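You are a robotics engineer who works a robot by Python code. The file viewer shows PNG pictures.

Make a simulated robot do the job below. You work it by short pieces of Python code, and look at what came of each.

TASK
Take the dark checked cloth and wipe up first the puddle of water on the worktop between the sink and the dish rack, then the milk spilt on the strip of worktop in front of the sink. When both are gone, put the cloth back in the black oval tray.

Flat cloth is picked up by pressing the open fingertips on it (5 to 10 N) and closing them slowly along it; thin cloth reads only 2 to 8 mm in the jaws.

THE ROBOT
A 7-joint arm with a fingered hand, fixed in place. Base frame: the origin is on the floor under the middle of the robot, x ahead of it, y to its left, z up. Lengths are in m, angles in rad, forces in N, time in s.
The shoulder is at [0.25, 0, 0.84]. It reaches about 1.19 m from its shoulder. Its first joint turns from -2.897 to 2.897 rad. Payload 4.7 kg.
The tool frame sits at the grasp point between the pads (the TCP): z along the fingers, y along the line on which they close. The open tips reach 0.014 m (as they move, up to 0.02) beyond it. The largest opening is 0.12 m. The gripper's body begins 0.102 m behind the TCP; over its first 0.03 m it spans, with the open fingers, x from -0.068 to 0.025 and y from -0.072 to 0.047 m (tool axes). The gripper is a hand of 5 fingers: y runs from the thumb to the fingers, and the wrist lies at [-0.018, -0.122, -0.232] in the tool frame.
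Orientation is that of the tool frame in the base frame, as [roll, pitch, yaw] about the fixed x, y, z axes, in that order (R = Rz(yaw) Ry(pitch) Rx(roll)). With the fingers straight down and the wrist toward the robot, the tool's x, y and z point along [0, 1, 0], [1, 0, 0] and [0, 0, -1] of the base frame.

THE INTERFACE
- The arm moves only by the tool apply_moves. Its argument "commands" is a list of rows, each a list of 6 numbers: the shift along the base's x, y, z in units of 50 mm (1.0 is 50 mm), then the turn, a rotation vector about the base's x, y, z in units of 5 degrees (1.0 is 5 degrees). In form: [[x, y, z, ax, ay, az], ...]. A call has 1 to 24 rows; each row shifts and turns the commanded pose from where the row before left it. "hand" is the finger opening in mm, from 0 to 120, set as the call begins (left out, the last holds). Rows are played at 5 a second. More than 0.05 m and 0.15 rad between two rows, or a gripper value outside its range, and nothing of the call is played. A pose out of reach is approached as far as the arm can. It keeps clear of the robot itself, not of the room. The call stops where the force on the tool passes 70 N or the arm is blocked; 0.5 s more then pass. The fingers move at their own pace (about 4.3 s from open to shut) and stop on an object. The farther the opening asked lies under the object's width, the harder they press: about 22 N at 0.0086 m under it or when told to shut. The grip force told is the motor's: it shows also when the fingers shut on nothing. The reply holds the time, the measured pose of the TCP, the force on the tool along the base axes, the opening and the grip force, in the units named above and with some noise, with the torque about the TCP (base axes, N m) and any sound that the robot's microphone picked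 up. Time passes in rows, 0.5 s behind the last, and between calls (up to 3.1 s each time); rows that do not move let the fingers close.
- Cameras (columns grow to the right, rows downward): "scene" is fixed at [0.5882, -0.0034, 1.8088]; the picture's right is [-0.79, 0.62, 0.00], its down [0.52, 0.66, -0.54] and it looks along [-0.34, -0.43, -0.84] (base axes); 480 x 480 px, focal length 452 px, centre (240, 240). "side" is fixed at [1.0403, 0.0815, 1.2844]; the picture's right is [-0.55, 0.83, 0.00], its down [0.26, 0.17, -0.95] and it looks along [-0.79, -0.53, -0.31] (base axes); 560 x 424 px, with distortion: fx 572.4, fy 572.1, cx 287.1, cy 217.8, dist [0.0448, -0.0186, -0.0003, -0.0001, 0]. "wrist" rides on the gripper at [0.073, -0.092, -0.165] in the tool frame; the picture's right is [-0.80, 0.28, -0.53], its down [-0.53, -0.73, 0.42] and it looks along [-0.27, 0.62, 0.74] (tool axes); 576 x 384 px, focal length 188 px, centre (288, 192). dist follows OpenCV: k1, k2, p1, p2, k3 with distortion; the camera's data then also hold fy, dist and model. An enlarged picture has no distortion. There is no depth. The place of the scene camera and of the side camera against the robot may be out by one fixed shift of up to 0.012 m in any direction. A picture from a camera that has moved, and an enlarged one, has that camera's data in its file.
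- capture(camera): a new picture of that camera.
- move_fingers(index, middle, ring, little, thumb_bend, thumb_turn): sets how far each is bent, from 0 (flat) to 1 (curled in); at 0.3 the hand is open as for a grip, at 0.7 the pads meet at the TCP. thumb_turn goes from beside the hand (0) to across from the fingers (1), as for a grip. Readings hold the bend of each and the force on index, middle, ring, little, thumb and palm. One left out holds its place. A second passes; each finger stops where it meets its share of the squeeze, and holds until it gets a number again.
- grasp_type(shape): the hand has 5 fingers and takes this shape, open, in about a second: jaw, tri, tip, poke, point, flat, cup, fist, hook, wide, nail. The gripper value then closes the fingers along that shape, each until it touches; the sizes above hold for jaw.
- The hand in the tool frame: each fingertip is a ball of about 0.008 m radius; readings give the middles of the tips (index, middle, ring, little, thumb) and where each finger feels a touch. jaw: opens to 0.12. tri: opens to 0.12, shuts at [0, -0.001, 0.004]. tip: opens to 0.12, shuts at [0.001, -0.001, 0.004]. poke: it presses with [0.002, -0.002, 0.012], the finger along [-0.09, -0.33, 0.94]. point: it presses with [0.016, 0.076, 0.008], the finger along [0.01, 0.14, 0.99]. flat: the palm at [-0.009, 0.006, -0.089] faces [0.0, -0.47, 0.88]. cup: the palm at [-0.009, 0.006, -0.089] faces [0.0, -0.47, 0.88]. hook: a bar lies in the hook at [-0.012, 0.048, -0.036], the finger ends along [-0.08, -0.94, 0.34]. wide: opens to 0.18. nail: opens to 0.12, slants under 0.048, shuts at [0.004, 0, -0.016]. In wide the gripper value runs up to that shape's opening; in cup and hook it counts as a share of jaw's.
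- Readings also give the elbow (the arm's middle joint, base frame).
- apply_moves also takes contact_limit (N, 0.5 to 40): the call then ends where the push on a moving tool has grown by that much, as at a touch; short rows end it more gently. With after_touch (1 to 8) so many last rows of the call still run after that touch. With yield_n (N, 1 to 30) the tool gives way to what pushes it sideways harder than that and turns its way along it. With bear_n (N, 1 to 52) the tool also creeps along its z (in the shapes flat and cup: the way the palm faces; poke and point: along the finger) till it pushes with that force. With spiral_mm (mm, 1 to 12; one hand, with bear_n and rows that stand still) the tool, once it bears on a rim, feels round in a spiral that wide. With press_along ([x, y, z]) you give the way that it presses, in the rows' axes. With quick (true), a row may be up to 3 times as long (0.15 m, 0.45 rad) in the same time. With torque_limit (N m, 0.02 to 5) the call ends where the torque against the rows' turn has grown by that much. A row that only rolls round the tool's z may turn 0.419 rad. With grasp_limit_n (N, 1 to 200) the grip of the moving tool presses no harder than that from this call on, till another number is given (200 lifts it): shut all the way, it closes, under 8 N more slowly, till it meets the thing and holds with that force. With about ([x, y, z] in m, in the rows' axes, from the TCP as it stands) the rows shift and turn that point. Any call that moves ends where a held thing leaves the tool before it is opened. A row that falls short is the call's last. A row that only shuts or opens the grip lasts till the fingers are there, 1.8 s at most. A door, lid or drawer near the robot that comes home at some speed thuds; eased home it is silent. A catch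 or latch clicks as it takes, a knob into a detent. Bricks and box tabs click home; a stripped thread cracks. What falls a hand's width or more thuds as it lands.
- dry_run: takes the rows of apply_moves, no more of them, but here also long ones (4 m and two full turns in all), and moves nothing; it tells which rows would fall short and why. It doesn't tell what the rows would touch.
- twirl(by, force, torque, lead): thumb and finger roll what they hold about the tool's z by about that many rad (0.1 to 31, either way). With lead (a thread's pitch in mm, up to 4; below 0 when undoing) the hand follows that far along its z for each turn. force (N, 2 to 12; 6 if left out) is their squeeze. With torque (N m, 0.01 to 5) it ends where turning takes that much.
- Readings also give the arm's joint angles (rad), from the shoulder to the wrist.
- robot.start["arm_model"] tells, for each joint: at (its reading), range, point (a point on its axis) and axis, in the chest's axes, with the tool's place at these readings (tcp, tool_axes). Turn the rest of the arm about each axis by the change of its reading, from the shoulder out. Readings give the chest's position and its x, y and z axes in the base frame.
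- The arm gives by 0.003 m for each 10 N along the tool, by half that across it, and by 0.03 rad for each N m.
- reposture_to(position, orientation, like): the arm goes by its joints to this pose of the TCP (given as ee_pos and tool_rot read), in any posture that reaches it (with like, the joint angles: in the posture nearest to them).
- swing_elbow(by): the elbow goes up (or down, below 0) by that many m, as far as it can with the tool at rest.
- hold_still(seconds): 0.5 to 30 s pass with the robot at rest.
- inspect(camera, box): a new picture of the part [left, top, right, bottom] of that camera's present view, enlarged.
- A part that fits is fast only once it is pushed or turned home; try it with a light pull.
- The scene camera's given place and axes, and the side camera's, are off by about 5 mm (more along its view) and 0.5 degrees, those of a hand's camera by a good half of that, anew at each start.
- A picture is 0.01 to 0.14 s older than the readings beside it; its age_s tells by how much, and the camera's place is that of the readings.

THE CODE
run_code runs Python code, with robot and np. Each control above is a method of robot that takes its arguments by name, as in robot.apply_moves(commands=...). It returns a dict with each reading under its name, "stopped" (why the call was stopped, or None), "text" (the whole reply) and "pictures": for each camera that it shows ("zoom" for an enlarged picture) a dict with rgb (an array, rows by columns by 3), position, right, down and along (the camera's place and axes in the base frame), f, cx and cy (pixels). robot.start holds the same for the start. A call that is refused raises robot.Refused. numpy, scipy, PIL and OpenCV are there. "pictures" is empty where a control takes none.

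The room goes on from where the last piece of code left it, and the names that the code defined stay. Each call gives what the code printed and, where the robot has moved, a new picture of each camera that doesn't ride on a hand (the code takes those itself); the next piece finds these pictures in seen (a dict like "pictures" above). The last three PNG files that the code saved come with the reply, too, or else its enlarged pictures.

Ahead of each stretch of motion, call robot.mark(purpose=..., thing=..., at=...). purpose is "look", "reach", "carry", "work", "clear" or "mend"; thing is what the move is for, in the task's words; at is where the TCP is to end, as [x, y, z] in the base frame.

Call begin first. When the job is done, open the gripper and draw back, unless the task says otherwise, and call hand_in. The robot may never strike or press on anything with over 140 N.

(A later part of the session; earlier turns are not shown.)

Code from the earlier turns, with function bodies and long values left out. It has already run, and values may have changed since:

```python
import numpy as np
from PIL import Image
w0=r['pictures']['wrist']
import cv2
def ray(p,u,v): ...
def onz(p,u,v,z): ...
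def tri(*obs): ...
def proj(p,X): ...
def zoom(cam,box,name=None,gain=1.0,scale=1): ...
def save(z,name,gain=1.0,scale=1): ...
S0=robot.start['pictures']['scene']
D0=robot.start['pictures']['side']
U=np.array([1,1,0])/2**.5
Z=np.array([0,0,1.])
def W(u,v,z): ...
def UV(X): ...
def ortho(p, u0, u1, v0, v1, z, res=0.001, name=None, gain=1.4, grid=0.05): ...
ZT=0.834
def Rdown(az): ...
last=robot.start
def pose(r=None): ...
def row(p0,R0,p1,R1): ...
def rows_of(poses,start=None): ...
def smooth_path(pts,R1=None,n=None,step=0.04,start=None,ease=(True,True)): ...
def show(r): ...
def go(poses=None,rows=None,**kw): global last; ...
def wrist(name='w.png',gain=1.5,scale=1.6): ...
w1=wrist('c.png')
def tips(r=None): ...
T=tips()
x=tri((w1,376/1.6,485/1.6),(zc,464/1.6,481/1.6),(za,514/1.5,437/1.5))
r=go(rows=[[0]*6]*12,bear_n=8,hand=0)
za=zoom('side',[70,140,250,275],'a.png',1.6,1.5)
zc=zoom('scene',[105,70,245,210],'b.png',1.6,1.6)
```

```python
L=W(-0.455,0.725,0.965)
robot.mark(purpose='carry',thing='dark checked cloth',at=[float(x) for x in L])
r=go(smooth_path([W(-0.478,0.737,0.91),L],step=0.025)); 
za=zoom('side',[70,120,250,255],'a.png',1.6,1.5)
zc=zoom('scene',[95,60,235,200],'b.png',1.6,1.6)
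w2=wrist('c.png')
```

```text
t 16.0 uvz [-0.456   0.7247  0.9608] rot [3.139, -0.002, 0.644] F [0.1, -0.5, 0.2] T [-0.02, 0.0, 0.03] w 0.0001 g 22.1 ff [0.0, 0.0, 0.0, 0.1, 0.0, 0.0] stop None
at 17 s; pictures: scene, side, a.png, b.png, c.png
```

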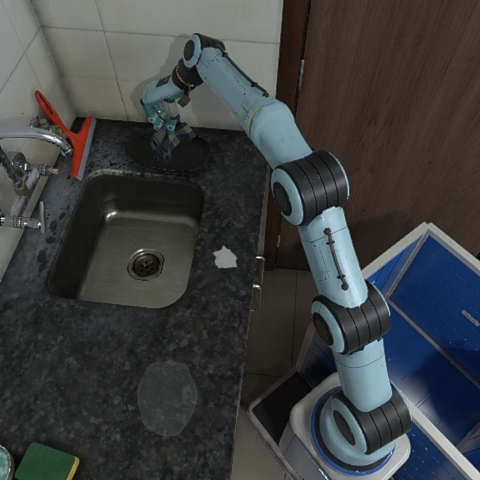

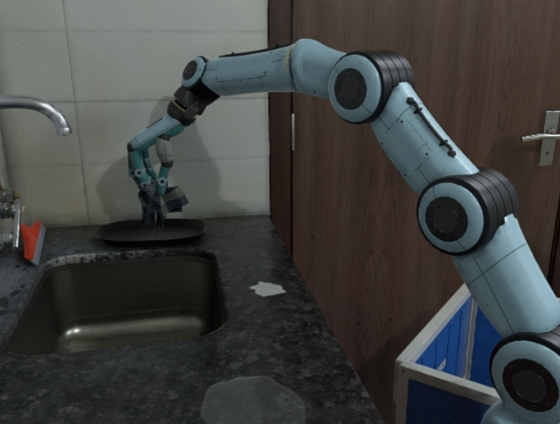

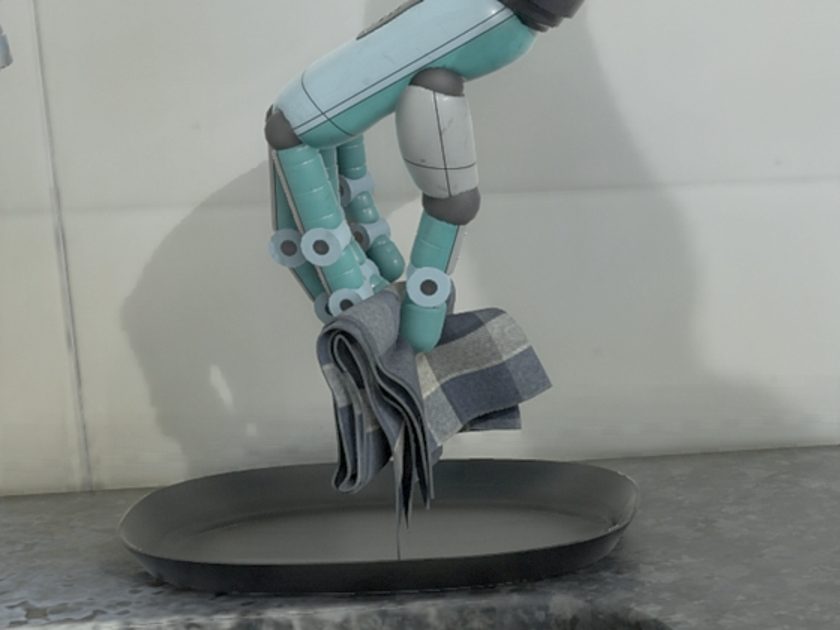

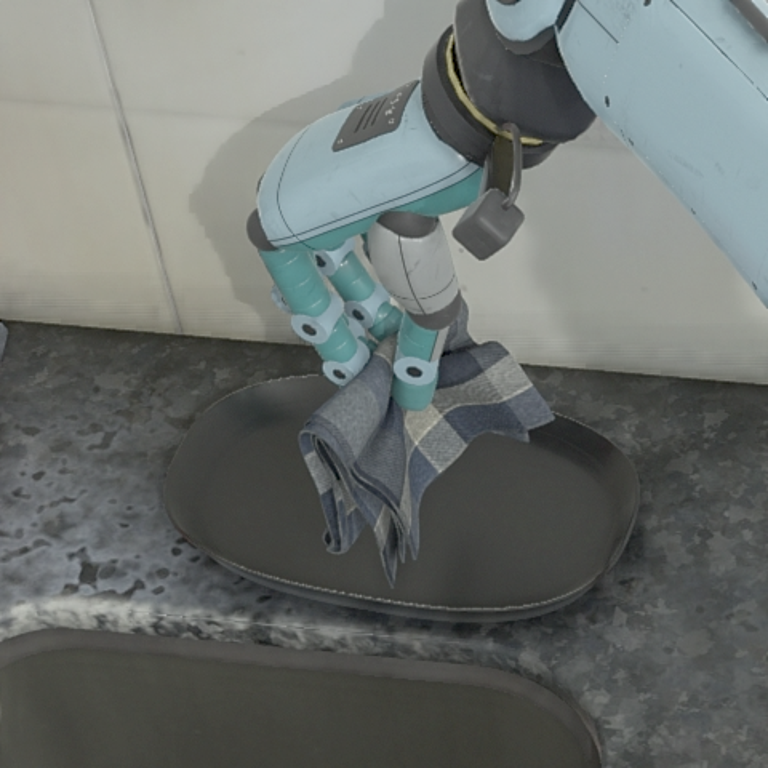

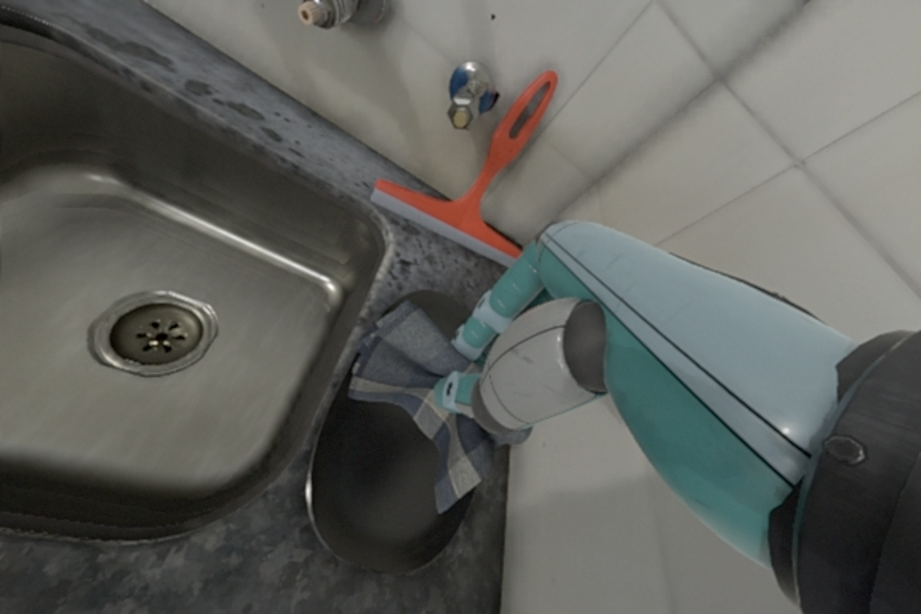

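```python
ortho(w0,-0.3,0.9,0.35,1.1,ZT,0.0015,'a.png')
for a,b in [((399,558),(393,588)),((551,386),(554,418)),((342,492),(333,552)),((521,430),(529,441))]:
    x=tri((za,a[0]/1.5,a[1]/1.5),(zc,b[0]/1.6,b[1]/1.6)); p,R=pose(); print(UV(x[0]),x[1],R.inv().apply(x[0]-p))
REFP=zoom('scene',[100,330,250,480]); REFM=zoom('scene',[175,205,285,315]); REFPs=zoom('side',[170,304,330,424],'b.png',1.5); REFMs=zoom('side',[205,240,345,345])
```

```text
[-0.4216  0.7275  0.8497] [0.0013, 0.0013] [ 0.0342 -0.0024  0.1112]
[-0.4928  0.6511  0.9088] [0.0013, 0.0013] [-0.0469 -0.0678  0.0518]
[-0.4077  0.7499  0.8885] [0.001, 0.001] [0.0512 0.0179 0.0725]
[-0.4984  0.667   0.8853] [0.0014, 0.0014] [-0.0502 -0.0514  0.0752]
at 17 s; pictures: a.png, b.png
```

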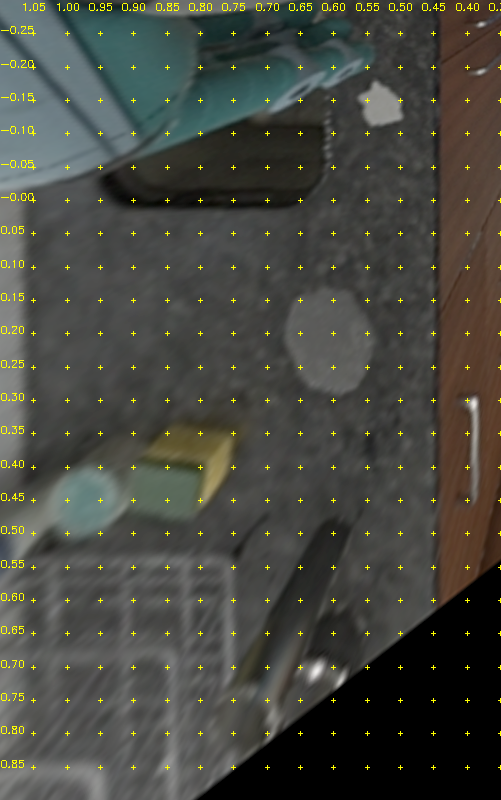

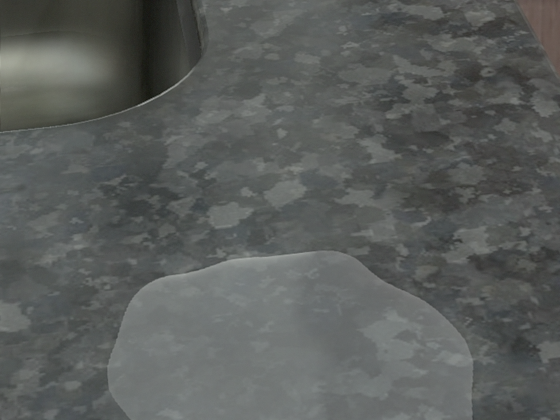

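```python
A=W(0.03,0.64,0.96)
robot.mark(purpose='carry',thing='dark checked cloth',at=[float(x) for x in A])
r=go(smooth_path([W(-0.22,0.68,0.985),A],Rdown(-45),step=0.04)); print(r['text'])
w3=wrist('c.png')
c=proj(D0,np.array(r['ee_pos'])); za=zoom('side',[int(c[0]-110),int(c[1]-60),int(c[0]+110),int(c[1]+105)],'a.png',1.6,1.5)
c=proj(S0,np.array(r['ee_pos'])); zc=zoom('scene',[int(c[0]-70),int(c[1]-70),int(c[0]+70),int(c[1]+70)],'b.png',1.6,1.6)
```

```text
t 20.5 uvz [0.031  0.6407 0.9578] rot [-3.14, 0.003, 0.789] F [-0.2, 0.8, -0.7] T [0.02, 0.03, 0.0] w 0.0001 g 21.8 ff [0.1, 0.1, 0.0, 0.0, 0.0, 0.1] stop None
clock: 20.5
ee_pos: [0.475, -0.4311, 0.9578]
tool_rot: [-3.14, 0.003, 0.789]
contact_force: [-0.2, 0.8, -0.7]
torque: [0.02, 0.03, 0.0]
gripper_width: 0.0001
grasp_force: 21.8
shape: jaw
bend: [0.68, 0.7, 0.71, 0.72, 0.69, 1.0]
finger forces: [0.1, 0.1, 0.0, 0.0, 0.0, 0.1]
fingertips: [[0.0065, 0.0058, 0.0058], [-0.013, 0.0058, 0.0063], [-0.033, 0.0016, -0.0003], [-0.0509, 0.0041, -0.0144], [-0.0006, -0.0136, 0.004]]
joint angles: [1.232, -0.279, 0.227, 2.023, 0.461, 0.625, -0.752]
elbow: [0.2365, 0.0334, 1.3219]
joints allow a turn about the tool's z of: [0.175, -2.618]
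chest position: [0.2506, 0.0003, 0.8395]
chest axes: [[1.0, 0.0, -0.0001], [0.0, 1.0, 0.0], [0.0001, 0.0, 1.0]]
at 21 s; pictures: scene, side, c.png, a.png, b.png
```

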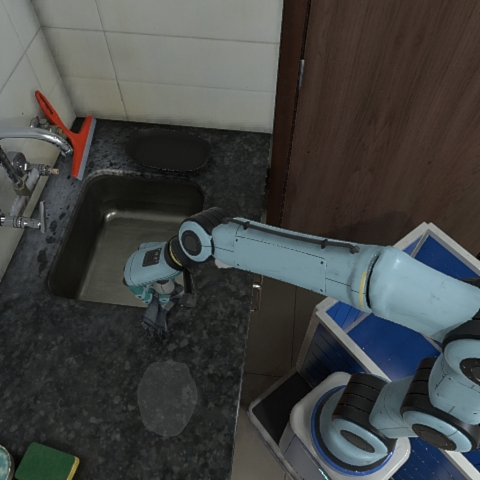

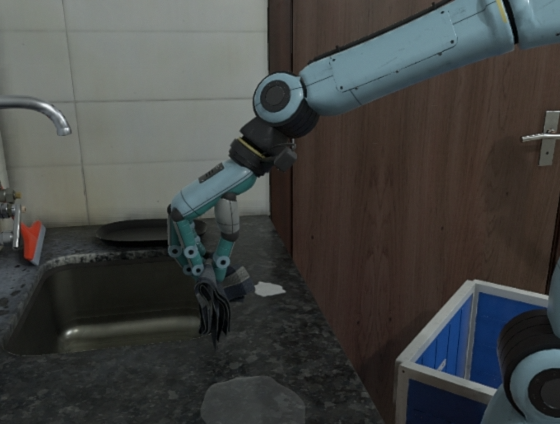

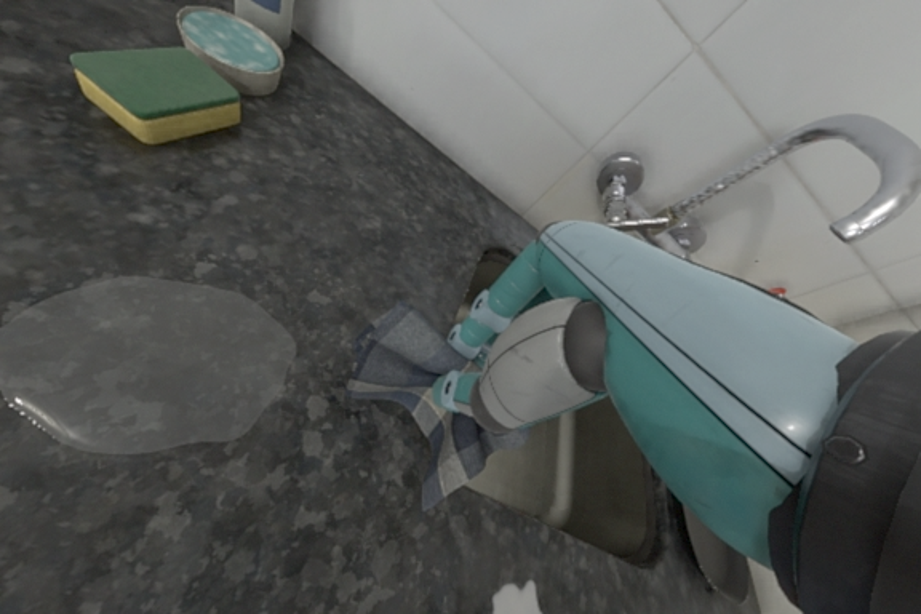

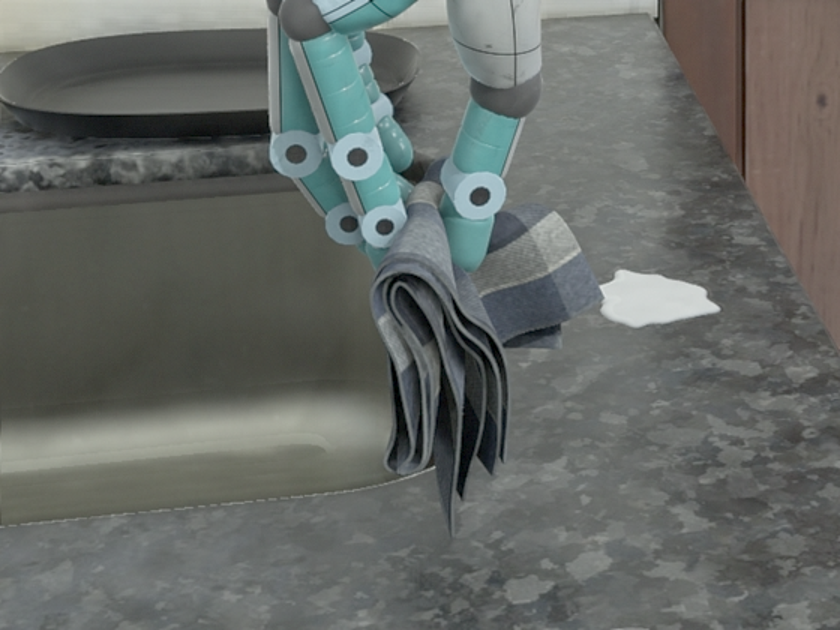

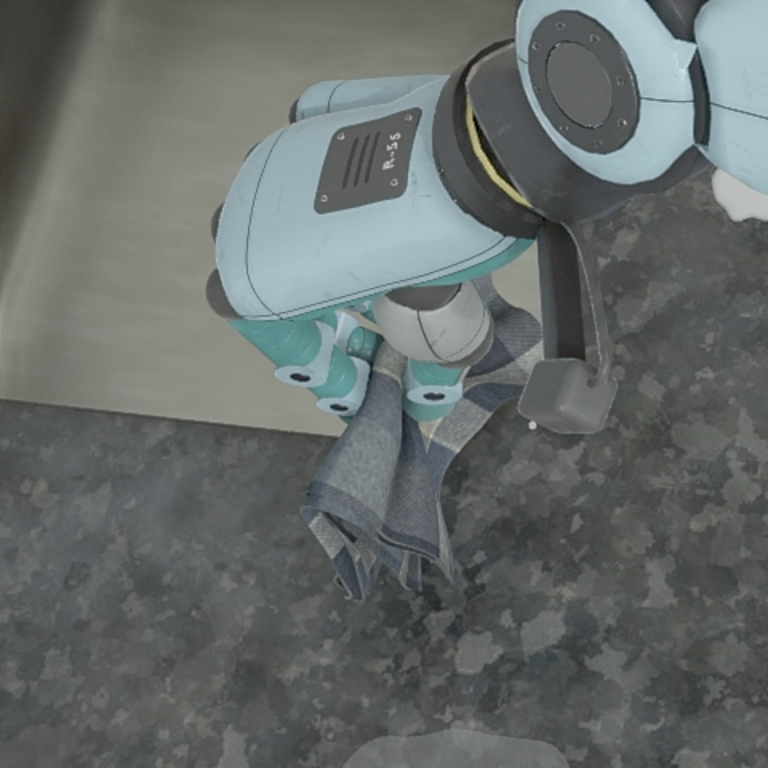

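```python
ortho(w3,-0.05,0.55,0.40,0.9,0.838,0.0008,'a.png')
im=Image.fromarray(w0['rgb']).crop((190,0,340,110)).resize((900,660),Image.BICUBIC); im=Image.fromarray((255*(np.array(im)/255)**0.6).astype(np.uint8)); im.save('b.png')
R45=Rdown(-45)
seq=[(W(u,v,0.858),R45) for u,v in [(0.1,0.64),(0.3,0.64),(0.3,0.6),(0.1,0.6),(0.1,0.55),(0.2,0.55),(0.3,0.55),(0.2,0.52),(-0.1,0.52),(-0.22,0.52)]]
print(robot.dry_run(commands=rows_of(seq))['text'])
```

```text
every row is in reach
fingertips at the last pose, as now bent (base frame): [[0.22, -0.522, 0.854], [0.207, -0.536, 0.854], [0.19, -0.547, 0.86], [0.179, -0.561, 0.875], [0.201, -0.513, 0.856]]
at 21 s; pictures: scene, side, a.png, b.png
```

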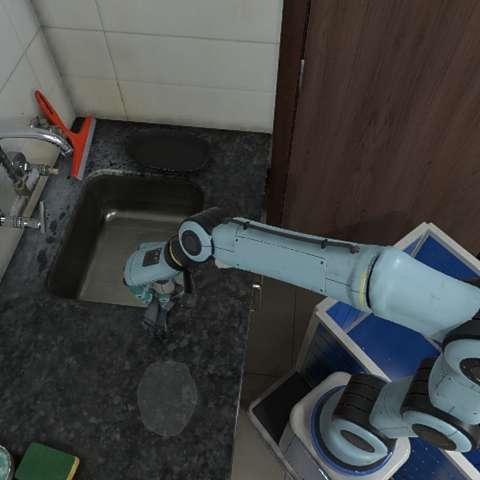

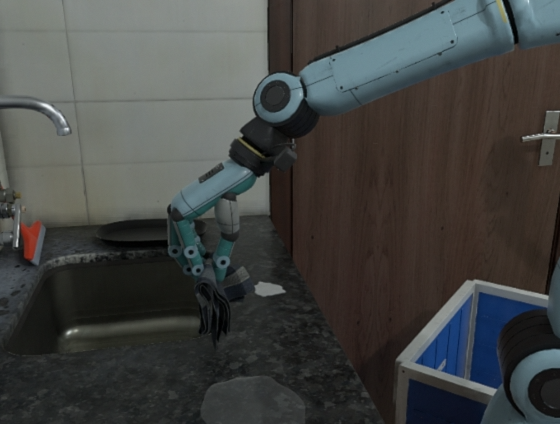

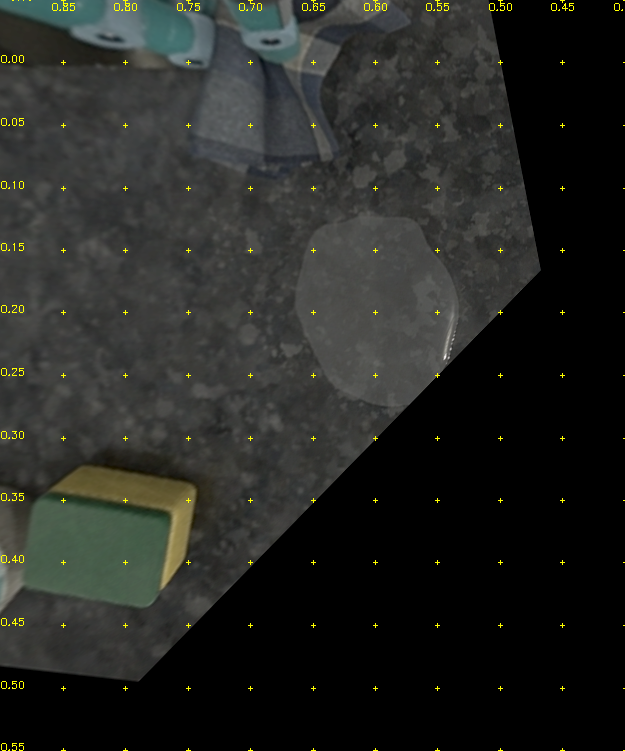

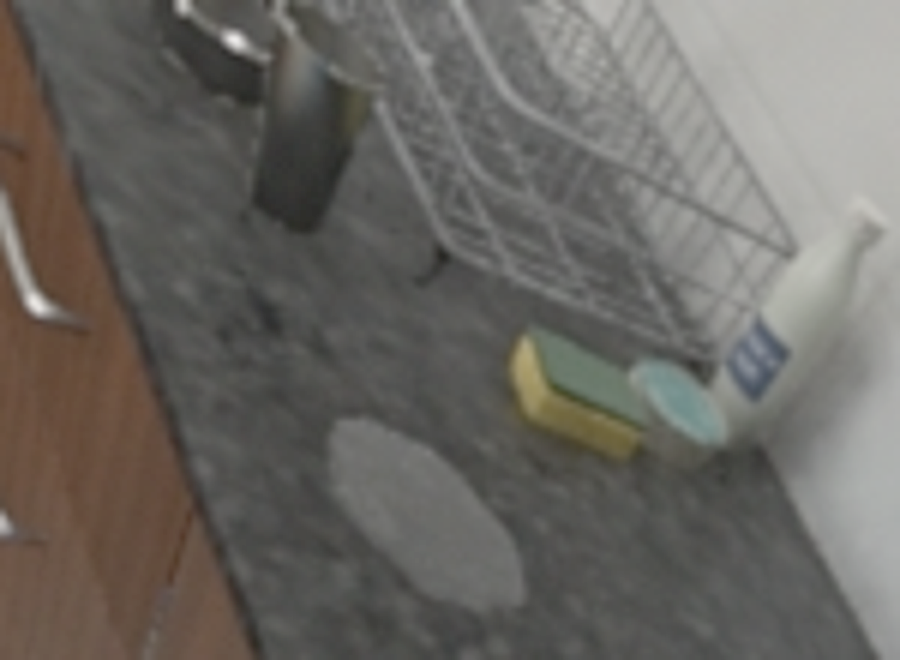

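```python
B=W(0.115,0.632,0.885)
robot.mark(purpose='work',thing='puddle of water',at=[float(x) for x in W(0.125,0.632,0.858)])
r=go(smooth_path([W(0.085,0.64,0.93),B],R45,step=0.02))
d=(0.001*U-0.004*Z)/0.05
r=go(rows=[[*map(float,d),0,0,0]]*11,contact_limit=5)
def looks(g=1.6):
    global w3,za,zc
    w3=wrist('c.png')
    p=np.array(last['ee_pos'])
    c=proj(D0,p); t=min(int(c[1]-80),424-165); za=zoom('side',[int(c[0]-110),t,int(c[0]+110),t+165],'a.png',g,1.5)
    c=proj(S0,p); t=min(int(c[1]-70),480-160); zc=zoom('scene',[int(c[0]-80),t,int(c[0]+80),t+160],'b.png',g,1.6)
looks()
```

```text
t 23.3 uvz [0.1155 0.6309 0.8891] rot [-3.14, 0.001, 0.789] F [-0.1, -0.3, -0.6] T [-0.02, 0.02, 0.02] w 0.0001 g 21.6 ff [0.0, 0.0, 0.1, 0.0, 0.0, 0.0] stop None
t 25.5 uvz [0.1217 0.6319 0.8616] rot [-3.14, 0.001, 0.789] F [0.0, 1.0, 3.2] T [0.03, 0.02, 0.03] w 0.0001 g 22.1 ff [0.0, 0.0, 0.0, 0.0, 0.0, 0.1] stop stopped in row 9: the force on the tool changed by as much as was asked; the commanded pose now lies on the row's line, as far along as the tool got
at 26 s; pictures: scene, side, c.png, a.png, b.png
```

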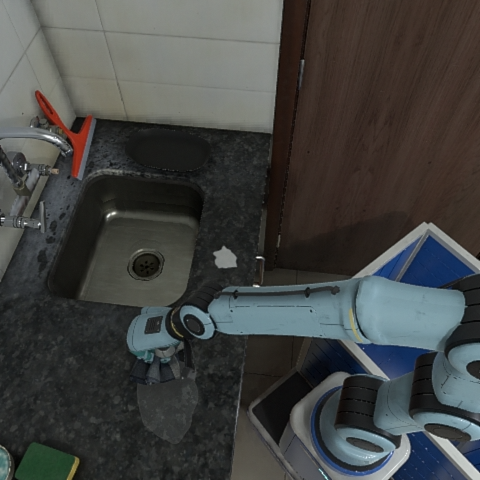

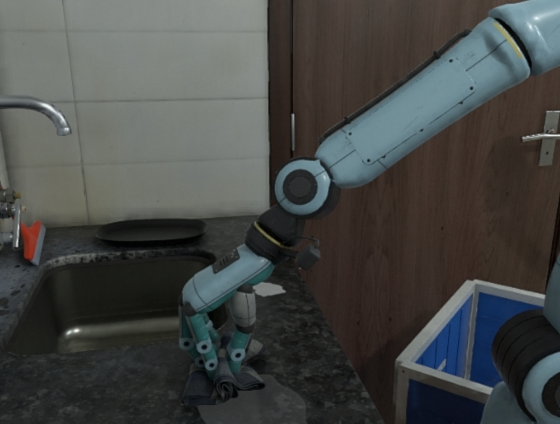

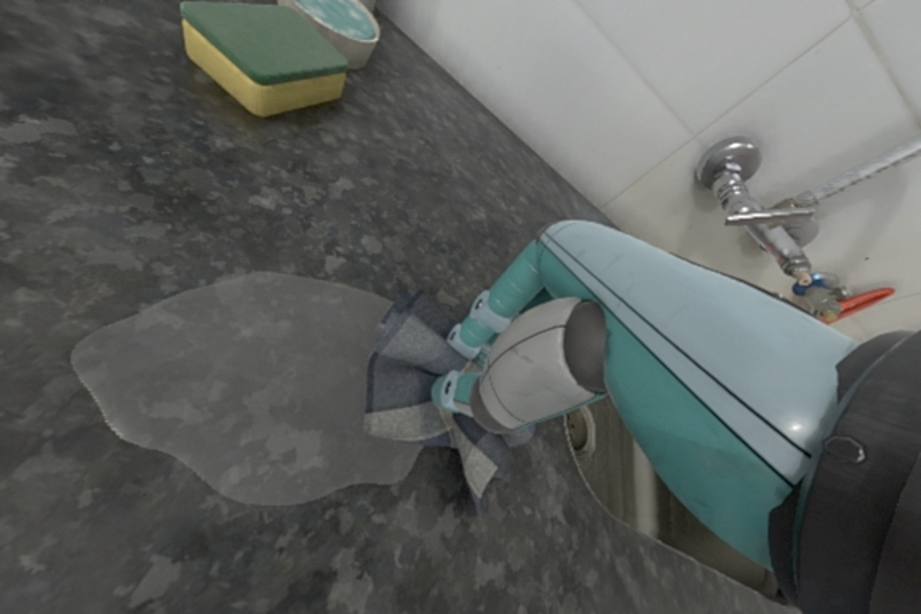

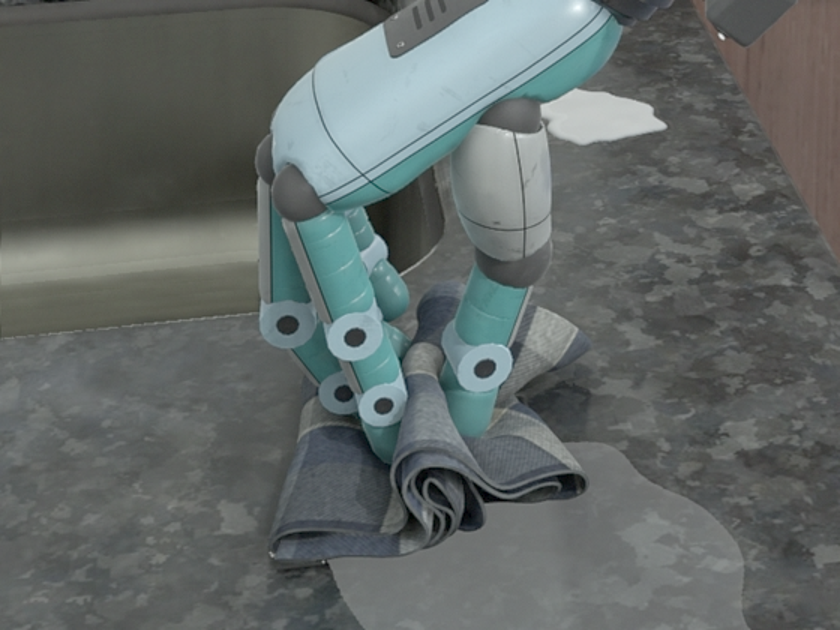

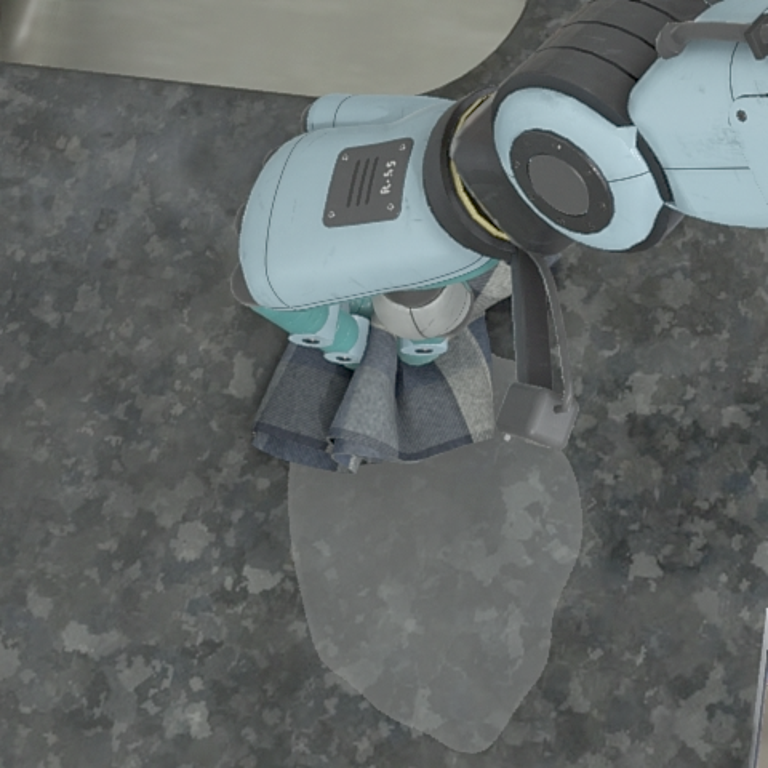

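```python
ortho(w3,0.0,0.4,0.45,0.8,0.838,0.0008,'o.png')
def wipe(uvs,step=0.011,bear=5,thing='puddle of water',ease=(True,True),R1=None):
    p,R=pose(); z=p[2]
    path=smooth_path([W(u,v,z) for u,v in uvs],R1,step=step,ease=ease)
    rows=rows_of(path)
    robot.mark(purpose='work',thing=thing,at=[float(x) for x in path[-1][0]])
    k=int(np.ceil(len(rows)/24)); n=int(np.ceil(len(rows)/k))
    for i in range(0,len(rows),n):
        r=go(rows=rows[i:i+n],bear_n=bear)
        if r['stopped']: break
    return r
r=wipe([(0.2,0.637),(0.255,0.625),(0.29,0.595)],step=0.01); print(r['text'])
looks()
```

```text
t 30.3 uvz [0.2908 0.595  0.8619] rot [3.139, -0.005, 0.781] F [0.3, -1.4, 2.8] T [-0.07, 0.01, 0.0] w 0.0001 g 22.0 ff [0.0, 0.0, 0.0, 0.0, 0.1, 0.0] stop None
clock: 30.3
ee_pos: [0.6264, -0.2151, 0.8619]
tool_rot: [3.139, -0.005, 0.781]
contact_force: [0.3, -1.4, 2.8]
torque: [-0.07, 0.01, 0.0]
gripper_width: 0.0001
grasp_force: 22.0
shape: jaw
bend: [0.68, 0.7, 0.71, 0.72, 0.69, 1.0]
finger forces: [0.0, 0.0, 0.0, 0.0, 0.1, 0.0]
fingertips: [[0.0065, 0.0058, 0.0058], [-0.0135, 0.0059, 0.0047], [-0.033, 0.0016, -0.0003], [-0.0509, 0.0041, -0.0144], [-0.0012, -0.0135, 0.0042]]
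joint angles: [0.473, -0.386, 0.319, 2.264, -0.543, 0.367, 0.77]
elbow: [0.1932, 0.0277, 1.3118]
joints allow a turn about the tool's z of: [2.618, 0.0]
chest position: [0.2505, 0.0004, 0.8395]
chest axes: [[1.0, 0.0, 0.0], [0.0, 1.0, 0.0], [0.0, 0.0, 1.0]]
at 30 s; pictures: scene, side, c.png, a.png, b.png
```

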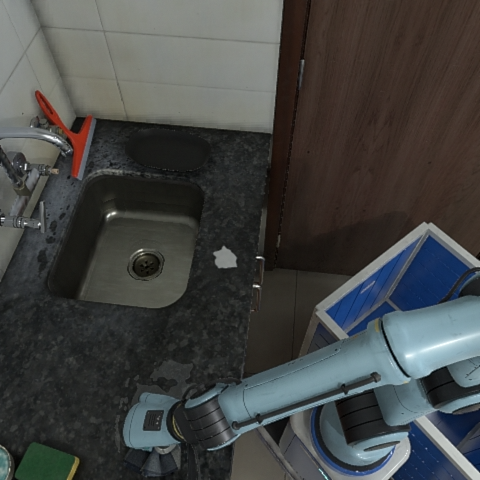

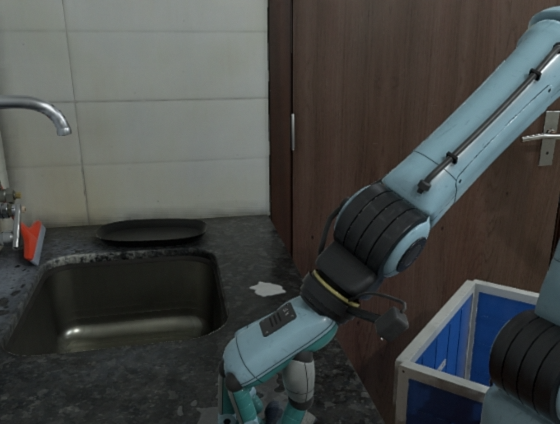

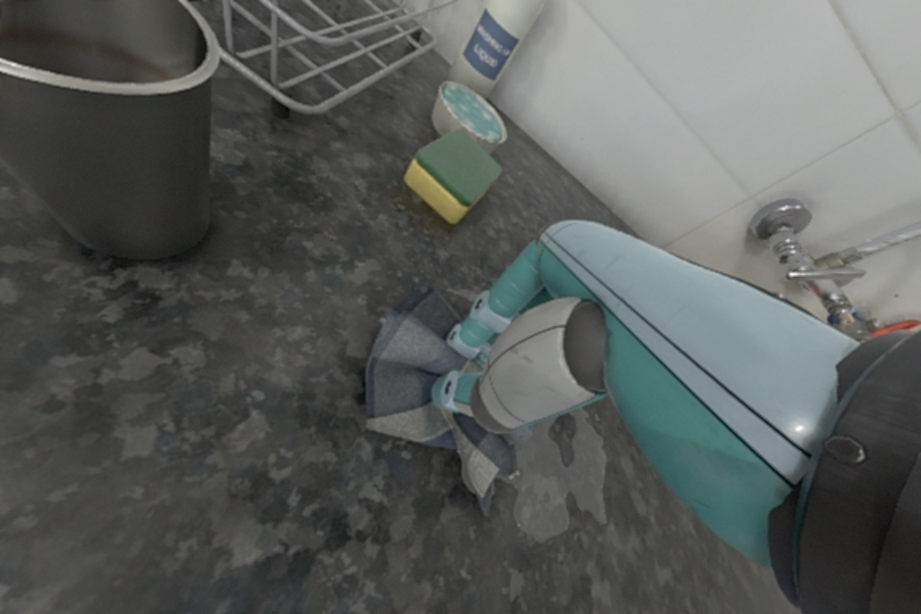

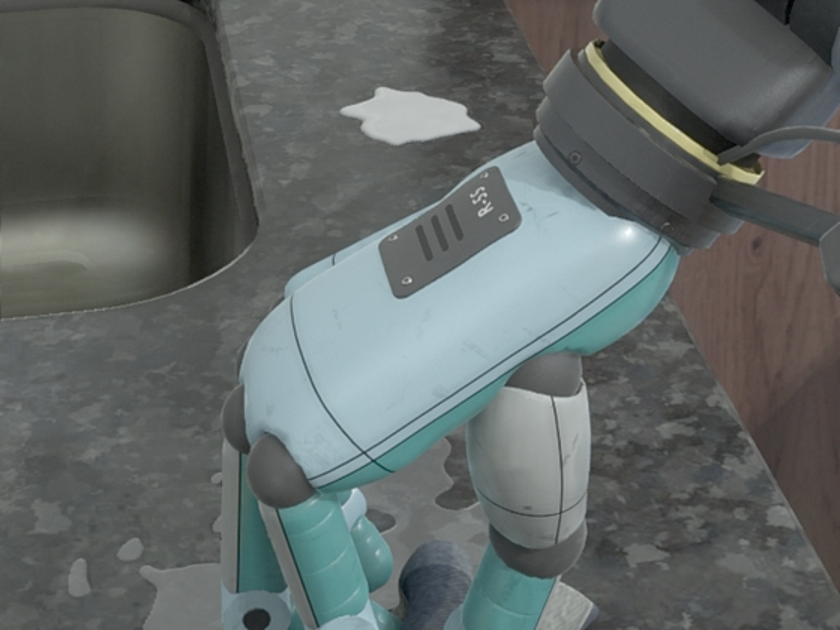

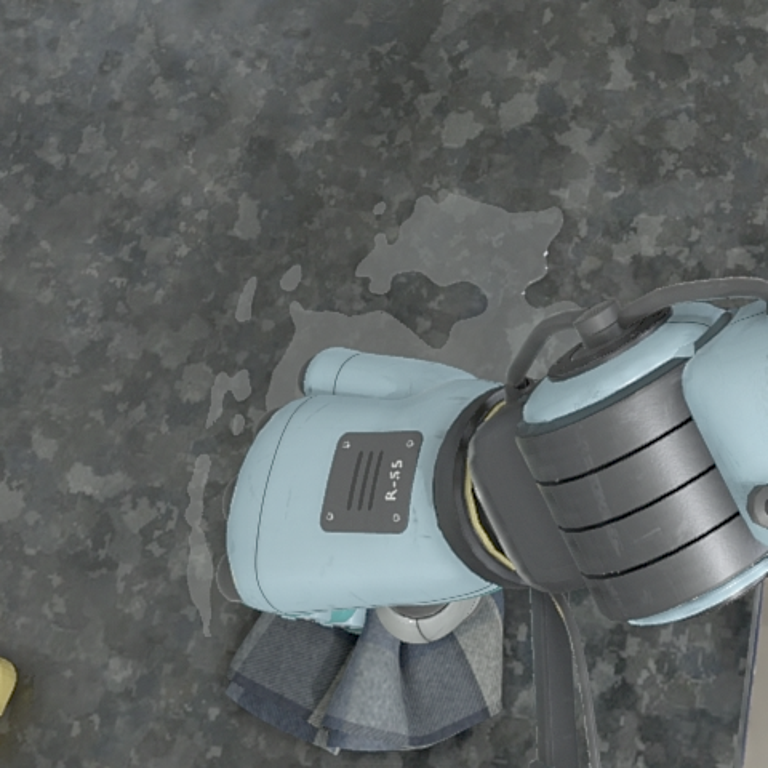

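```python
r=wipe([(0.28,0.57),(0.24,0.56),(0.17,0.56),(0.12,0.572),(0.095,0.60)],step=0.008); print(r['text'])
looks()
ortho(w3,0.0,0.4,0.45,0.8,0.838,0.0005,'a.png')
```

```text
t 34.1 uvz [0.1956 0.5589 0.8601] rot [3.137, -0.009, 0.781] F [1.2, 1.5, 5.1] T [0.0, -0.02, 0.0] w 0.0001 g 21.7 ff [0.1, 0.0, 0.0, 0.1, 0.0, 0.0] stop None
t 37.7 uvz [0.0946 0.5993 0.8609] rot [3.141, -0.005, 0.782] F [-0.6, 1.5, 5.1] T [0.02, -0.01, -0.02] w 0.0001 g 21.8 ff [0.0, 0.1, 0.0, 0.0, 0.0, 0.1] stop None
clock: 37.7
ee_pos: [0.4907, -0.3569, 0.8609]
tool_rot: [3.141, -0.005, 0.782]
contact_force: [-0.6, 1.5, 5.1]
torque: [0.02, -0.01, -0.02]
gripper_width: 0.0001
grasp_force: 21.8
shape: jaw
bend: [0.68, 0.7, 0.71, 0.72, 0.69, 1.0]
finger forces: [0.0, 0.1, 0.0, 0.0, 0.0, 0.1]
fingertips: [[0.0065, 0.0058, 0.0058], [-0.0135, 0.0059, 0.0047], [-0.033, 0.0016, -0.0003], [-0.0509, 0.0041, -0.0144], [-0.0012, -0.0135, 0.0042]]
joint angles: [1.108, -0.38, 0.337, 2.241, 0.552, 0.375, -0.773]
elbow: [0.2219, 0.0509, 1.3137]
joints allow a turn about the tool's z of: [0.0, -2.793]
chest position: [0.2505, 0.0005, 0.8395]
chest axes: [[1.0, 0.0, 0.0], [0.0, 1.0, -0.0001], [0.0, 0.0001, 1.0]]
at 38 s; pictures: scene, side, c.png, b.png, a.png
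```

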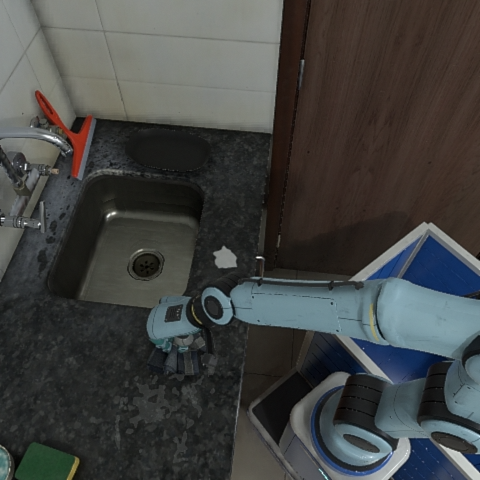

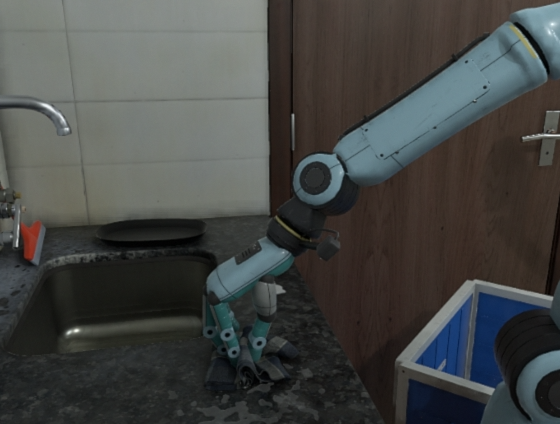

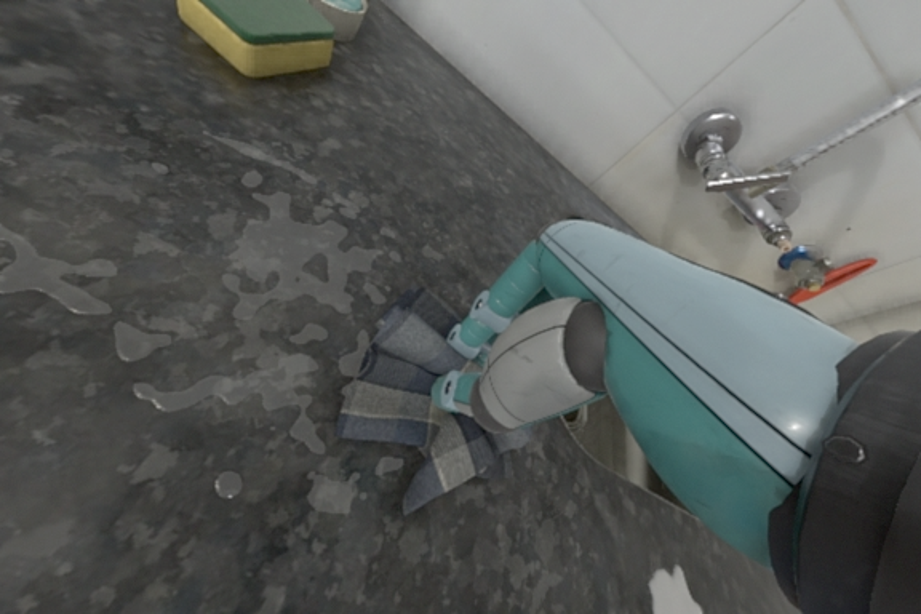

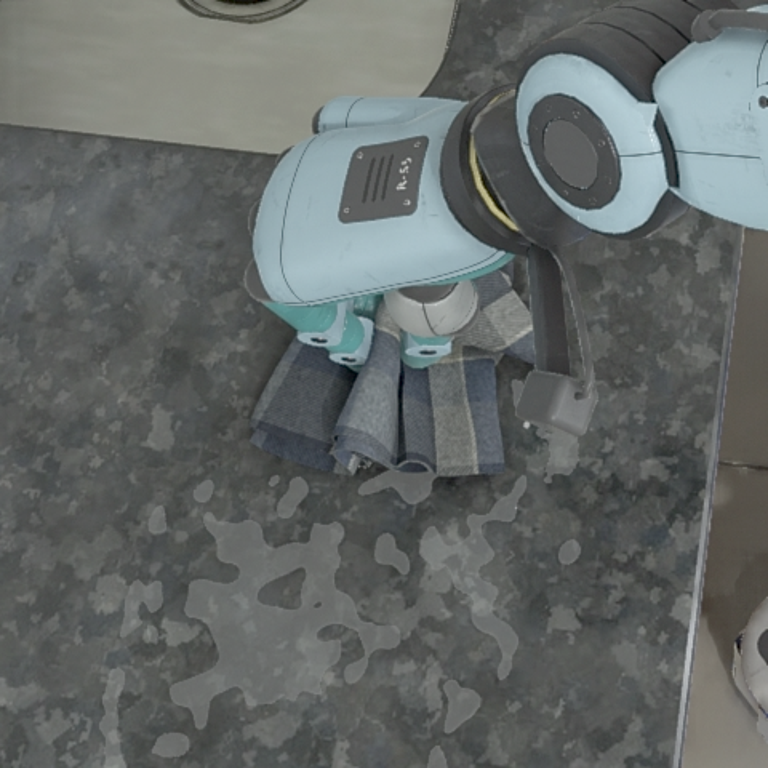

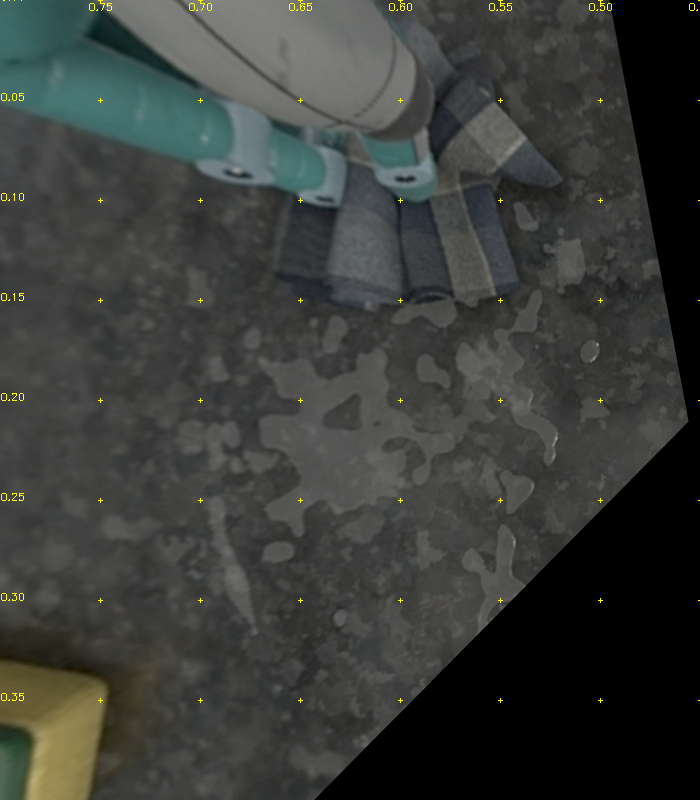

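```python
def wetmap(name='a.png'):
    z=zoom('scene',[100,330,250,480])
    a=ortho(z,0.03,0.36,0.44,0.76,ZT,0.0005); 
    A=ortho(z,0.03,0.36,0.44,0.76,ZT,0.0005,gain=1,grid=0).astype(float).mean(2); Bq=ortho(REFP,0.03,0.36,0.44,0.76,ZT,0.0005,gain=1,grid=0).astype(float).mean(2)
    d=cv2.GaussianBlur(A-Bq,(0,0),1.2); d=np.clip(128+5*d,0,255).astype(np.uint8)
    Image.fromarray(np.concatenate([a,np.dstack([d]*3)],1)).save(name); return z
_=wetmap()
```

```text
at 38 s; pictures: a.png
```

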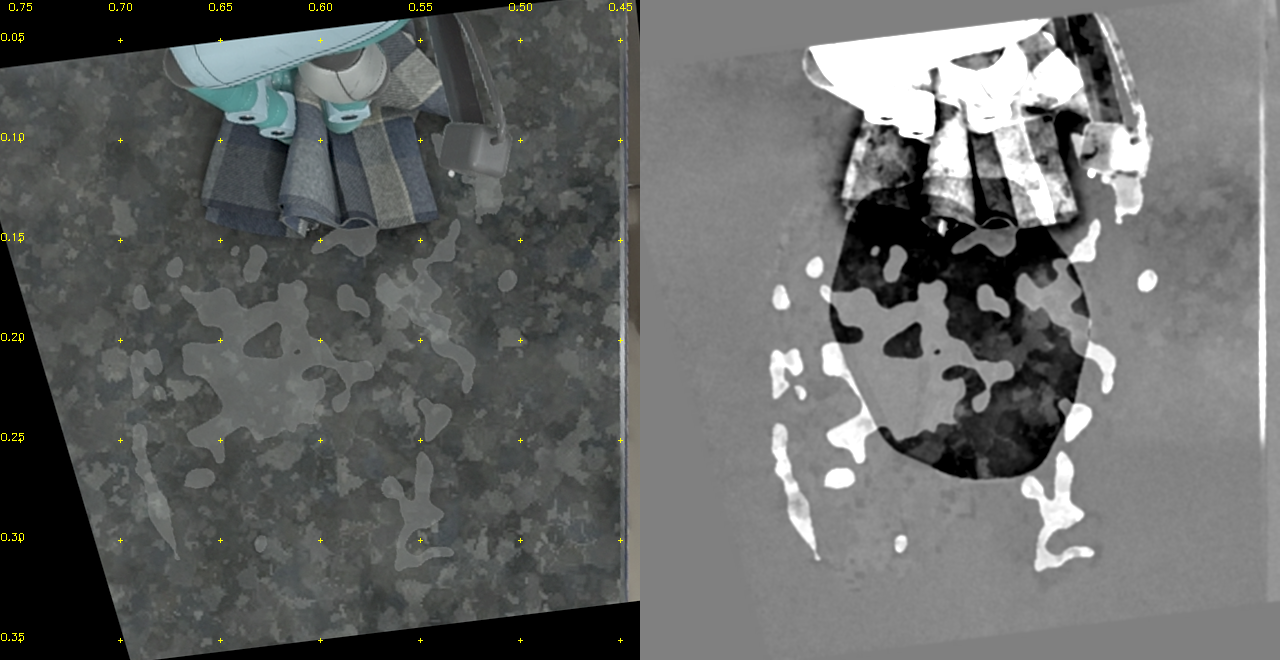

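```python
r=wipe([(0.12,0.643),(0.18,0.658),(0.25,0.657),(0.29,0.64),(0.303,0.59),(0.29,0.548),(0.24,0.533),(0.17,0.527),(0.115,0.53),(0.09,0.56)],step=0.008)
looks(); _=wetmap()
```

```text
t 43.5 uvz [0.2422 0.6587 0.8595] rot [3.141, -0.002, 0.781] F [-1.3, -1.7, 5.3] T [-0.06, 0.03, 0.01] w 0.0001 g 22.0 ff [0.0, 0.1, 0.0, 0.0, 0.1, 0.0] stop None
t 48.8 uvz [0.2541 0.535  0.8592] rot [3.135, -0.005, 0.783] F [1.8, 1.5, 4.4] T [-0.03, -0.03, 0.01] w 0.0001 g 22.1 ff [0.0, 0.0, 0.1, 0.0, 0.0, 0.0] stop None
t 54.0 uvz [0.0897 0.558  0.8592] rot [3.139, -0.003, 0.781] F [-0.4, 3.1, 5.6] T [0.04, 0.03, -0.03] w 0.0001 g 22.3 ff [0.1, 0.1, 0.1, 0.0, 0.0, 0.0] stop None
at 54 s; pictures: scene, side, c.png, b.png, a.png
```

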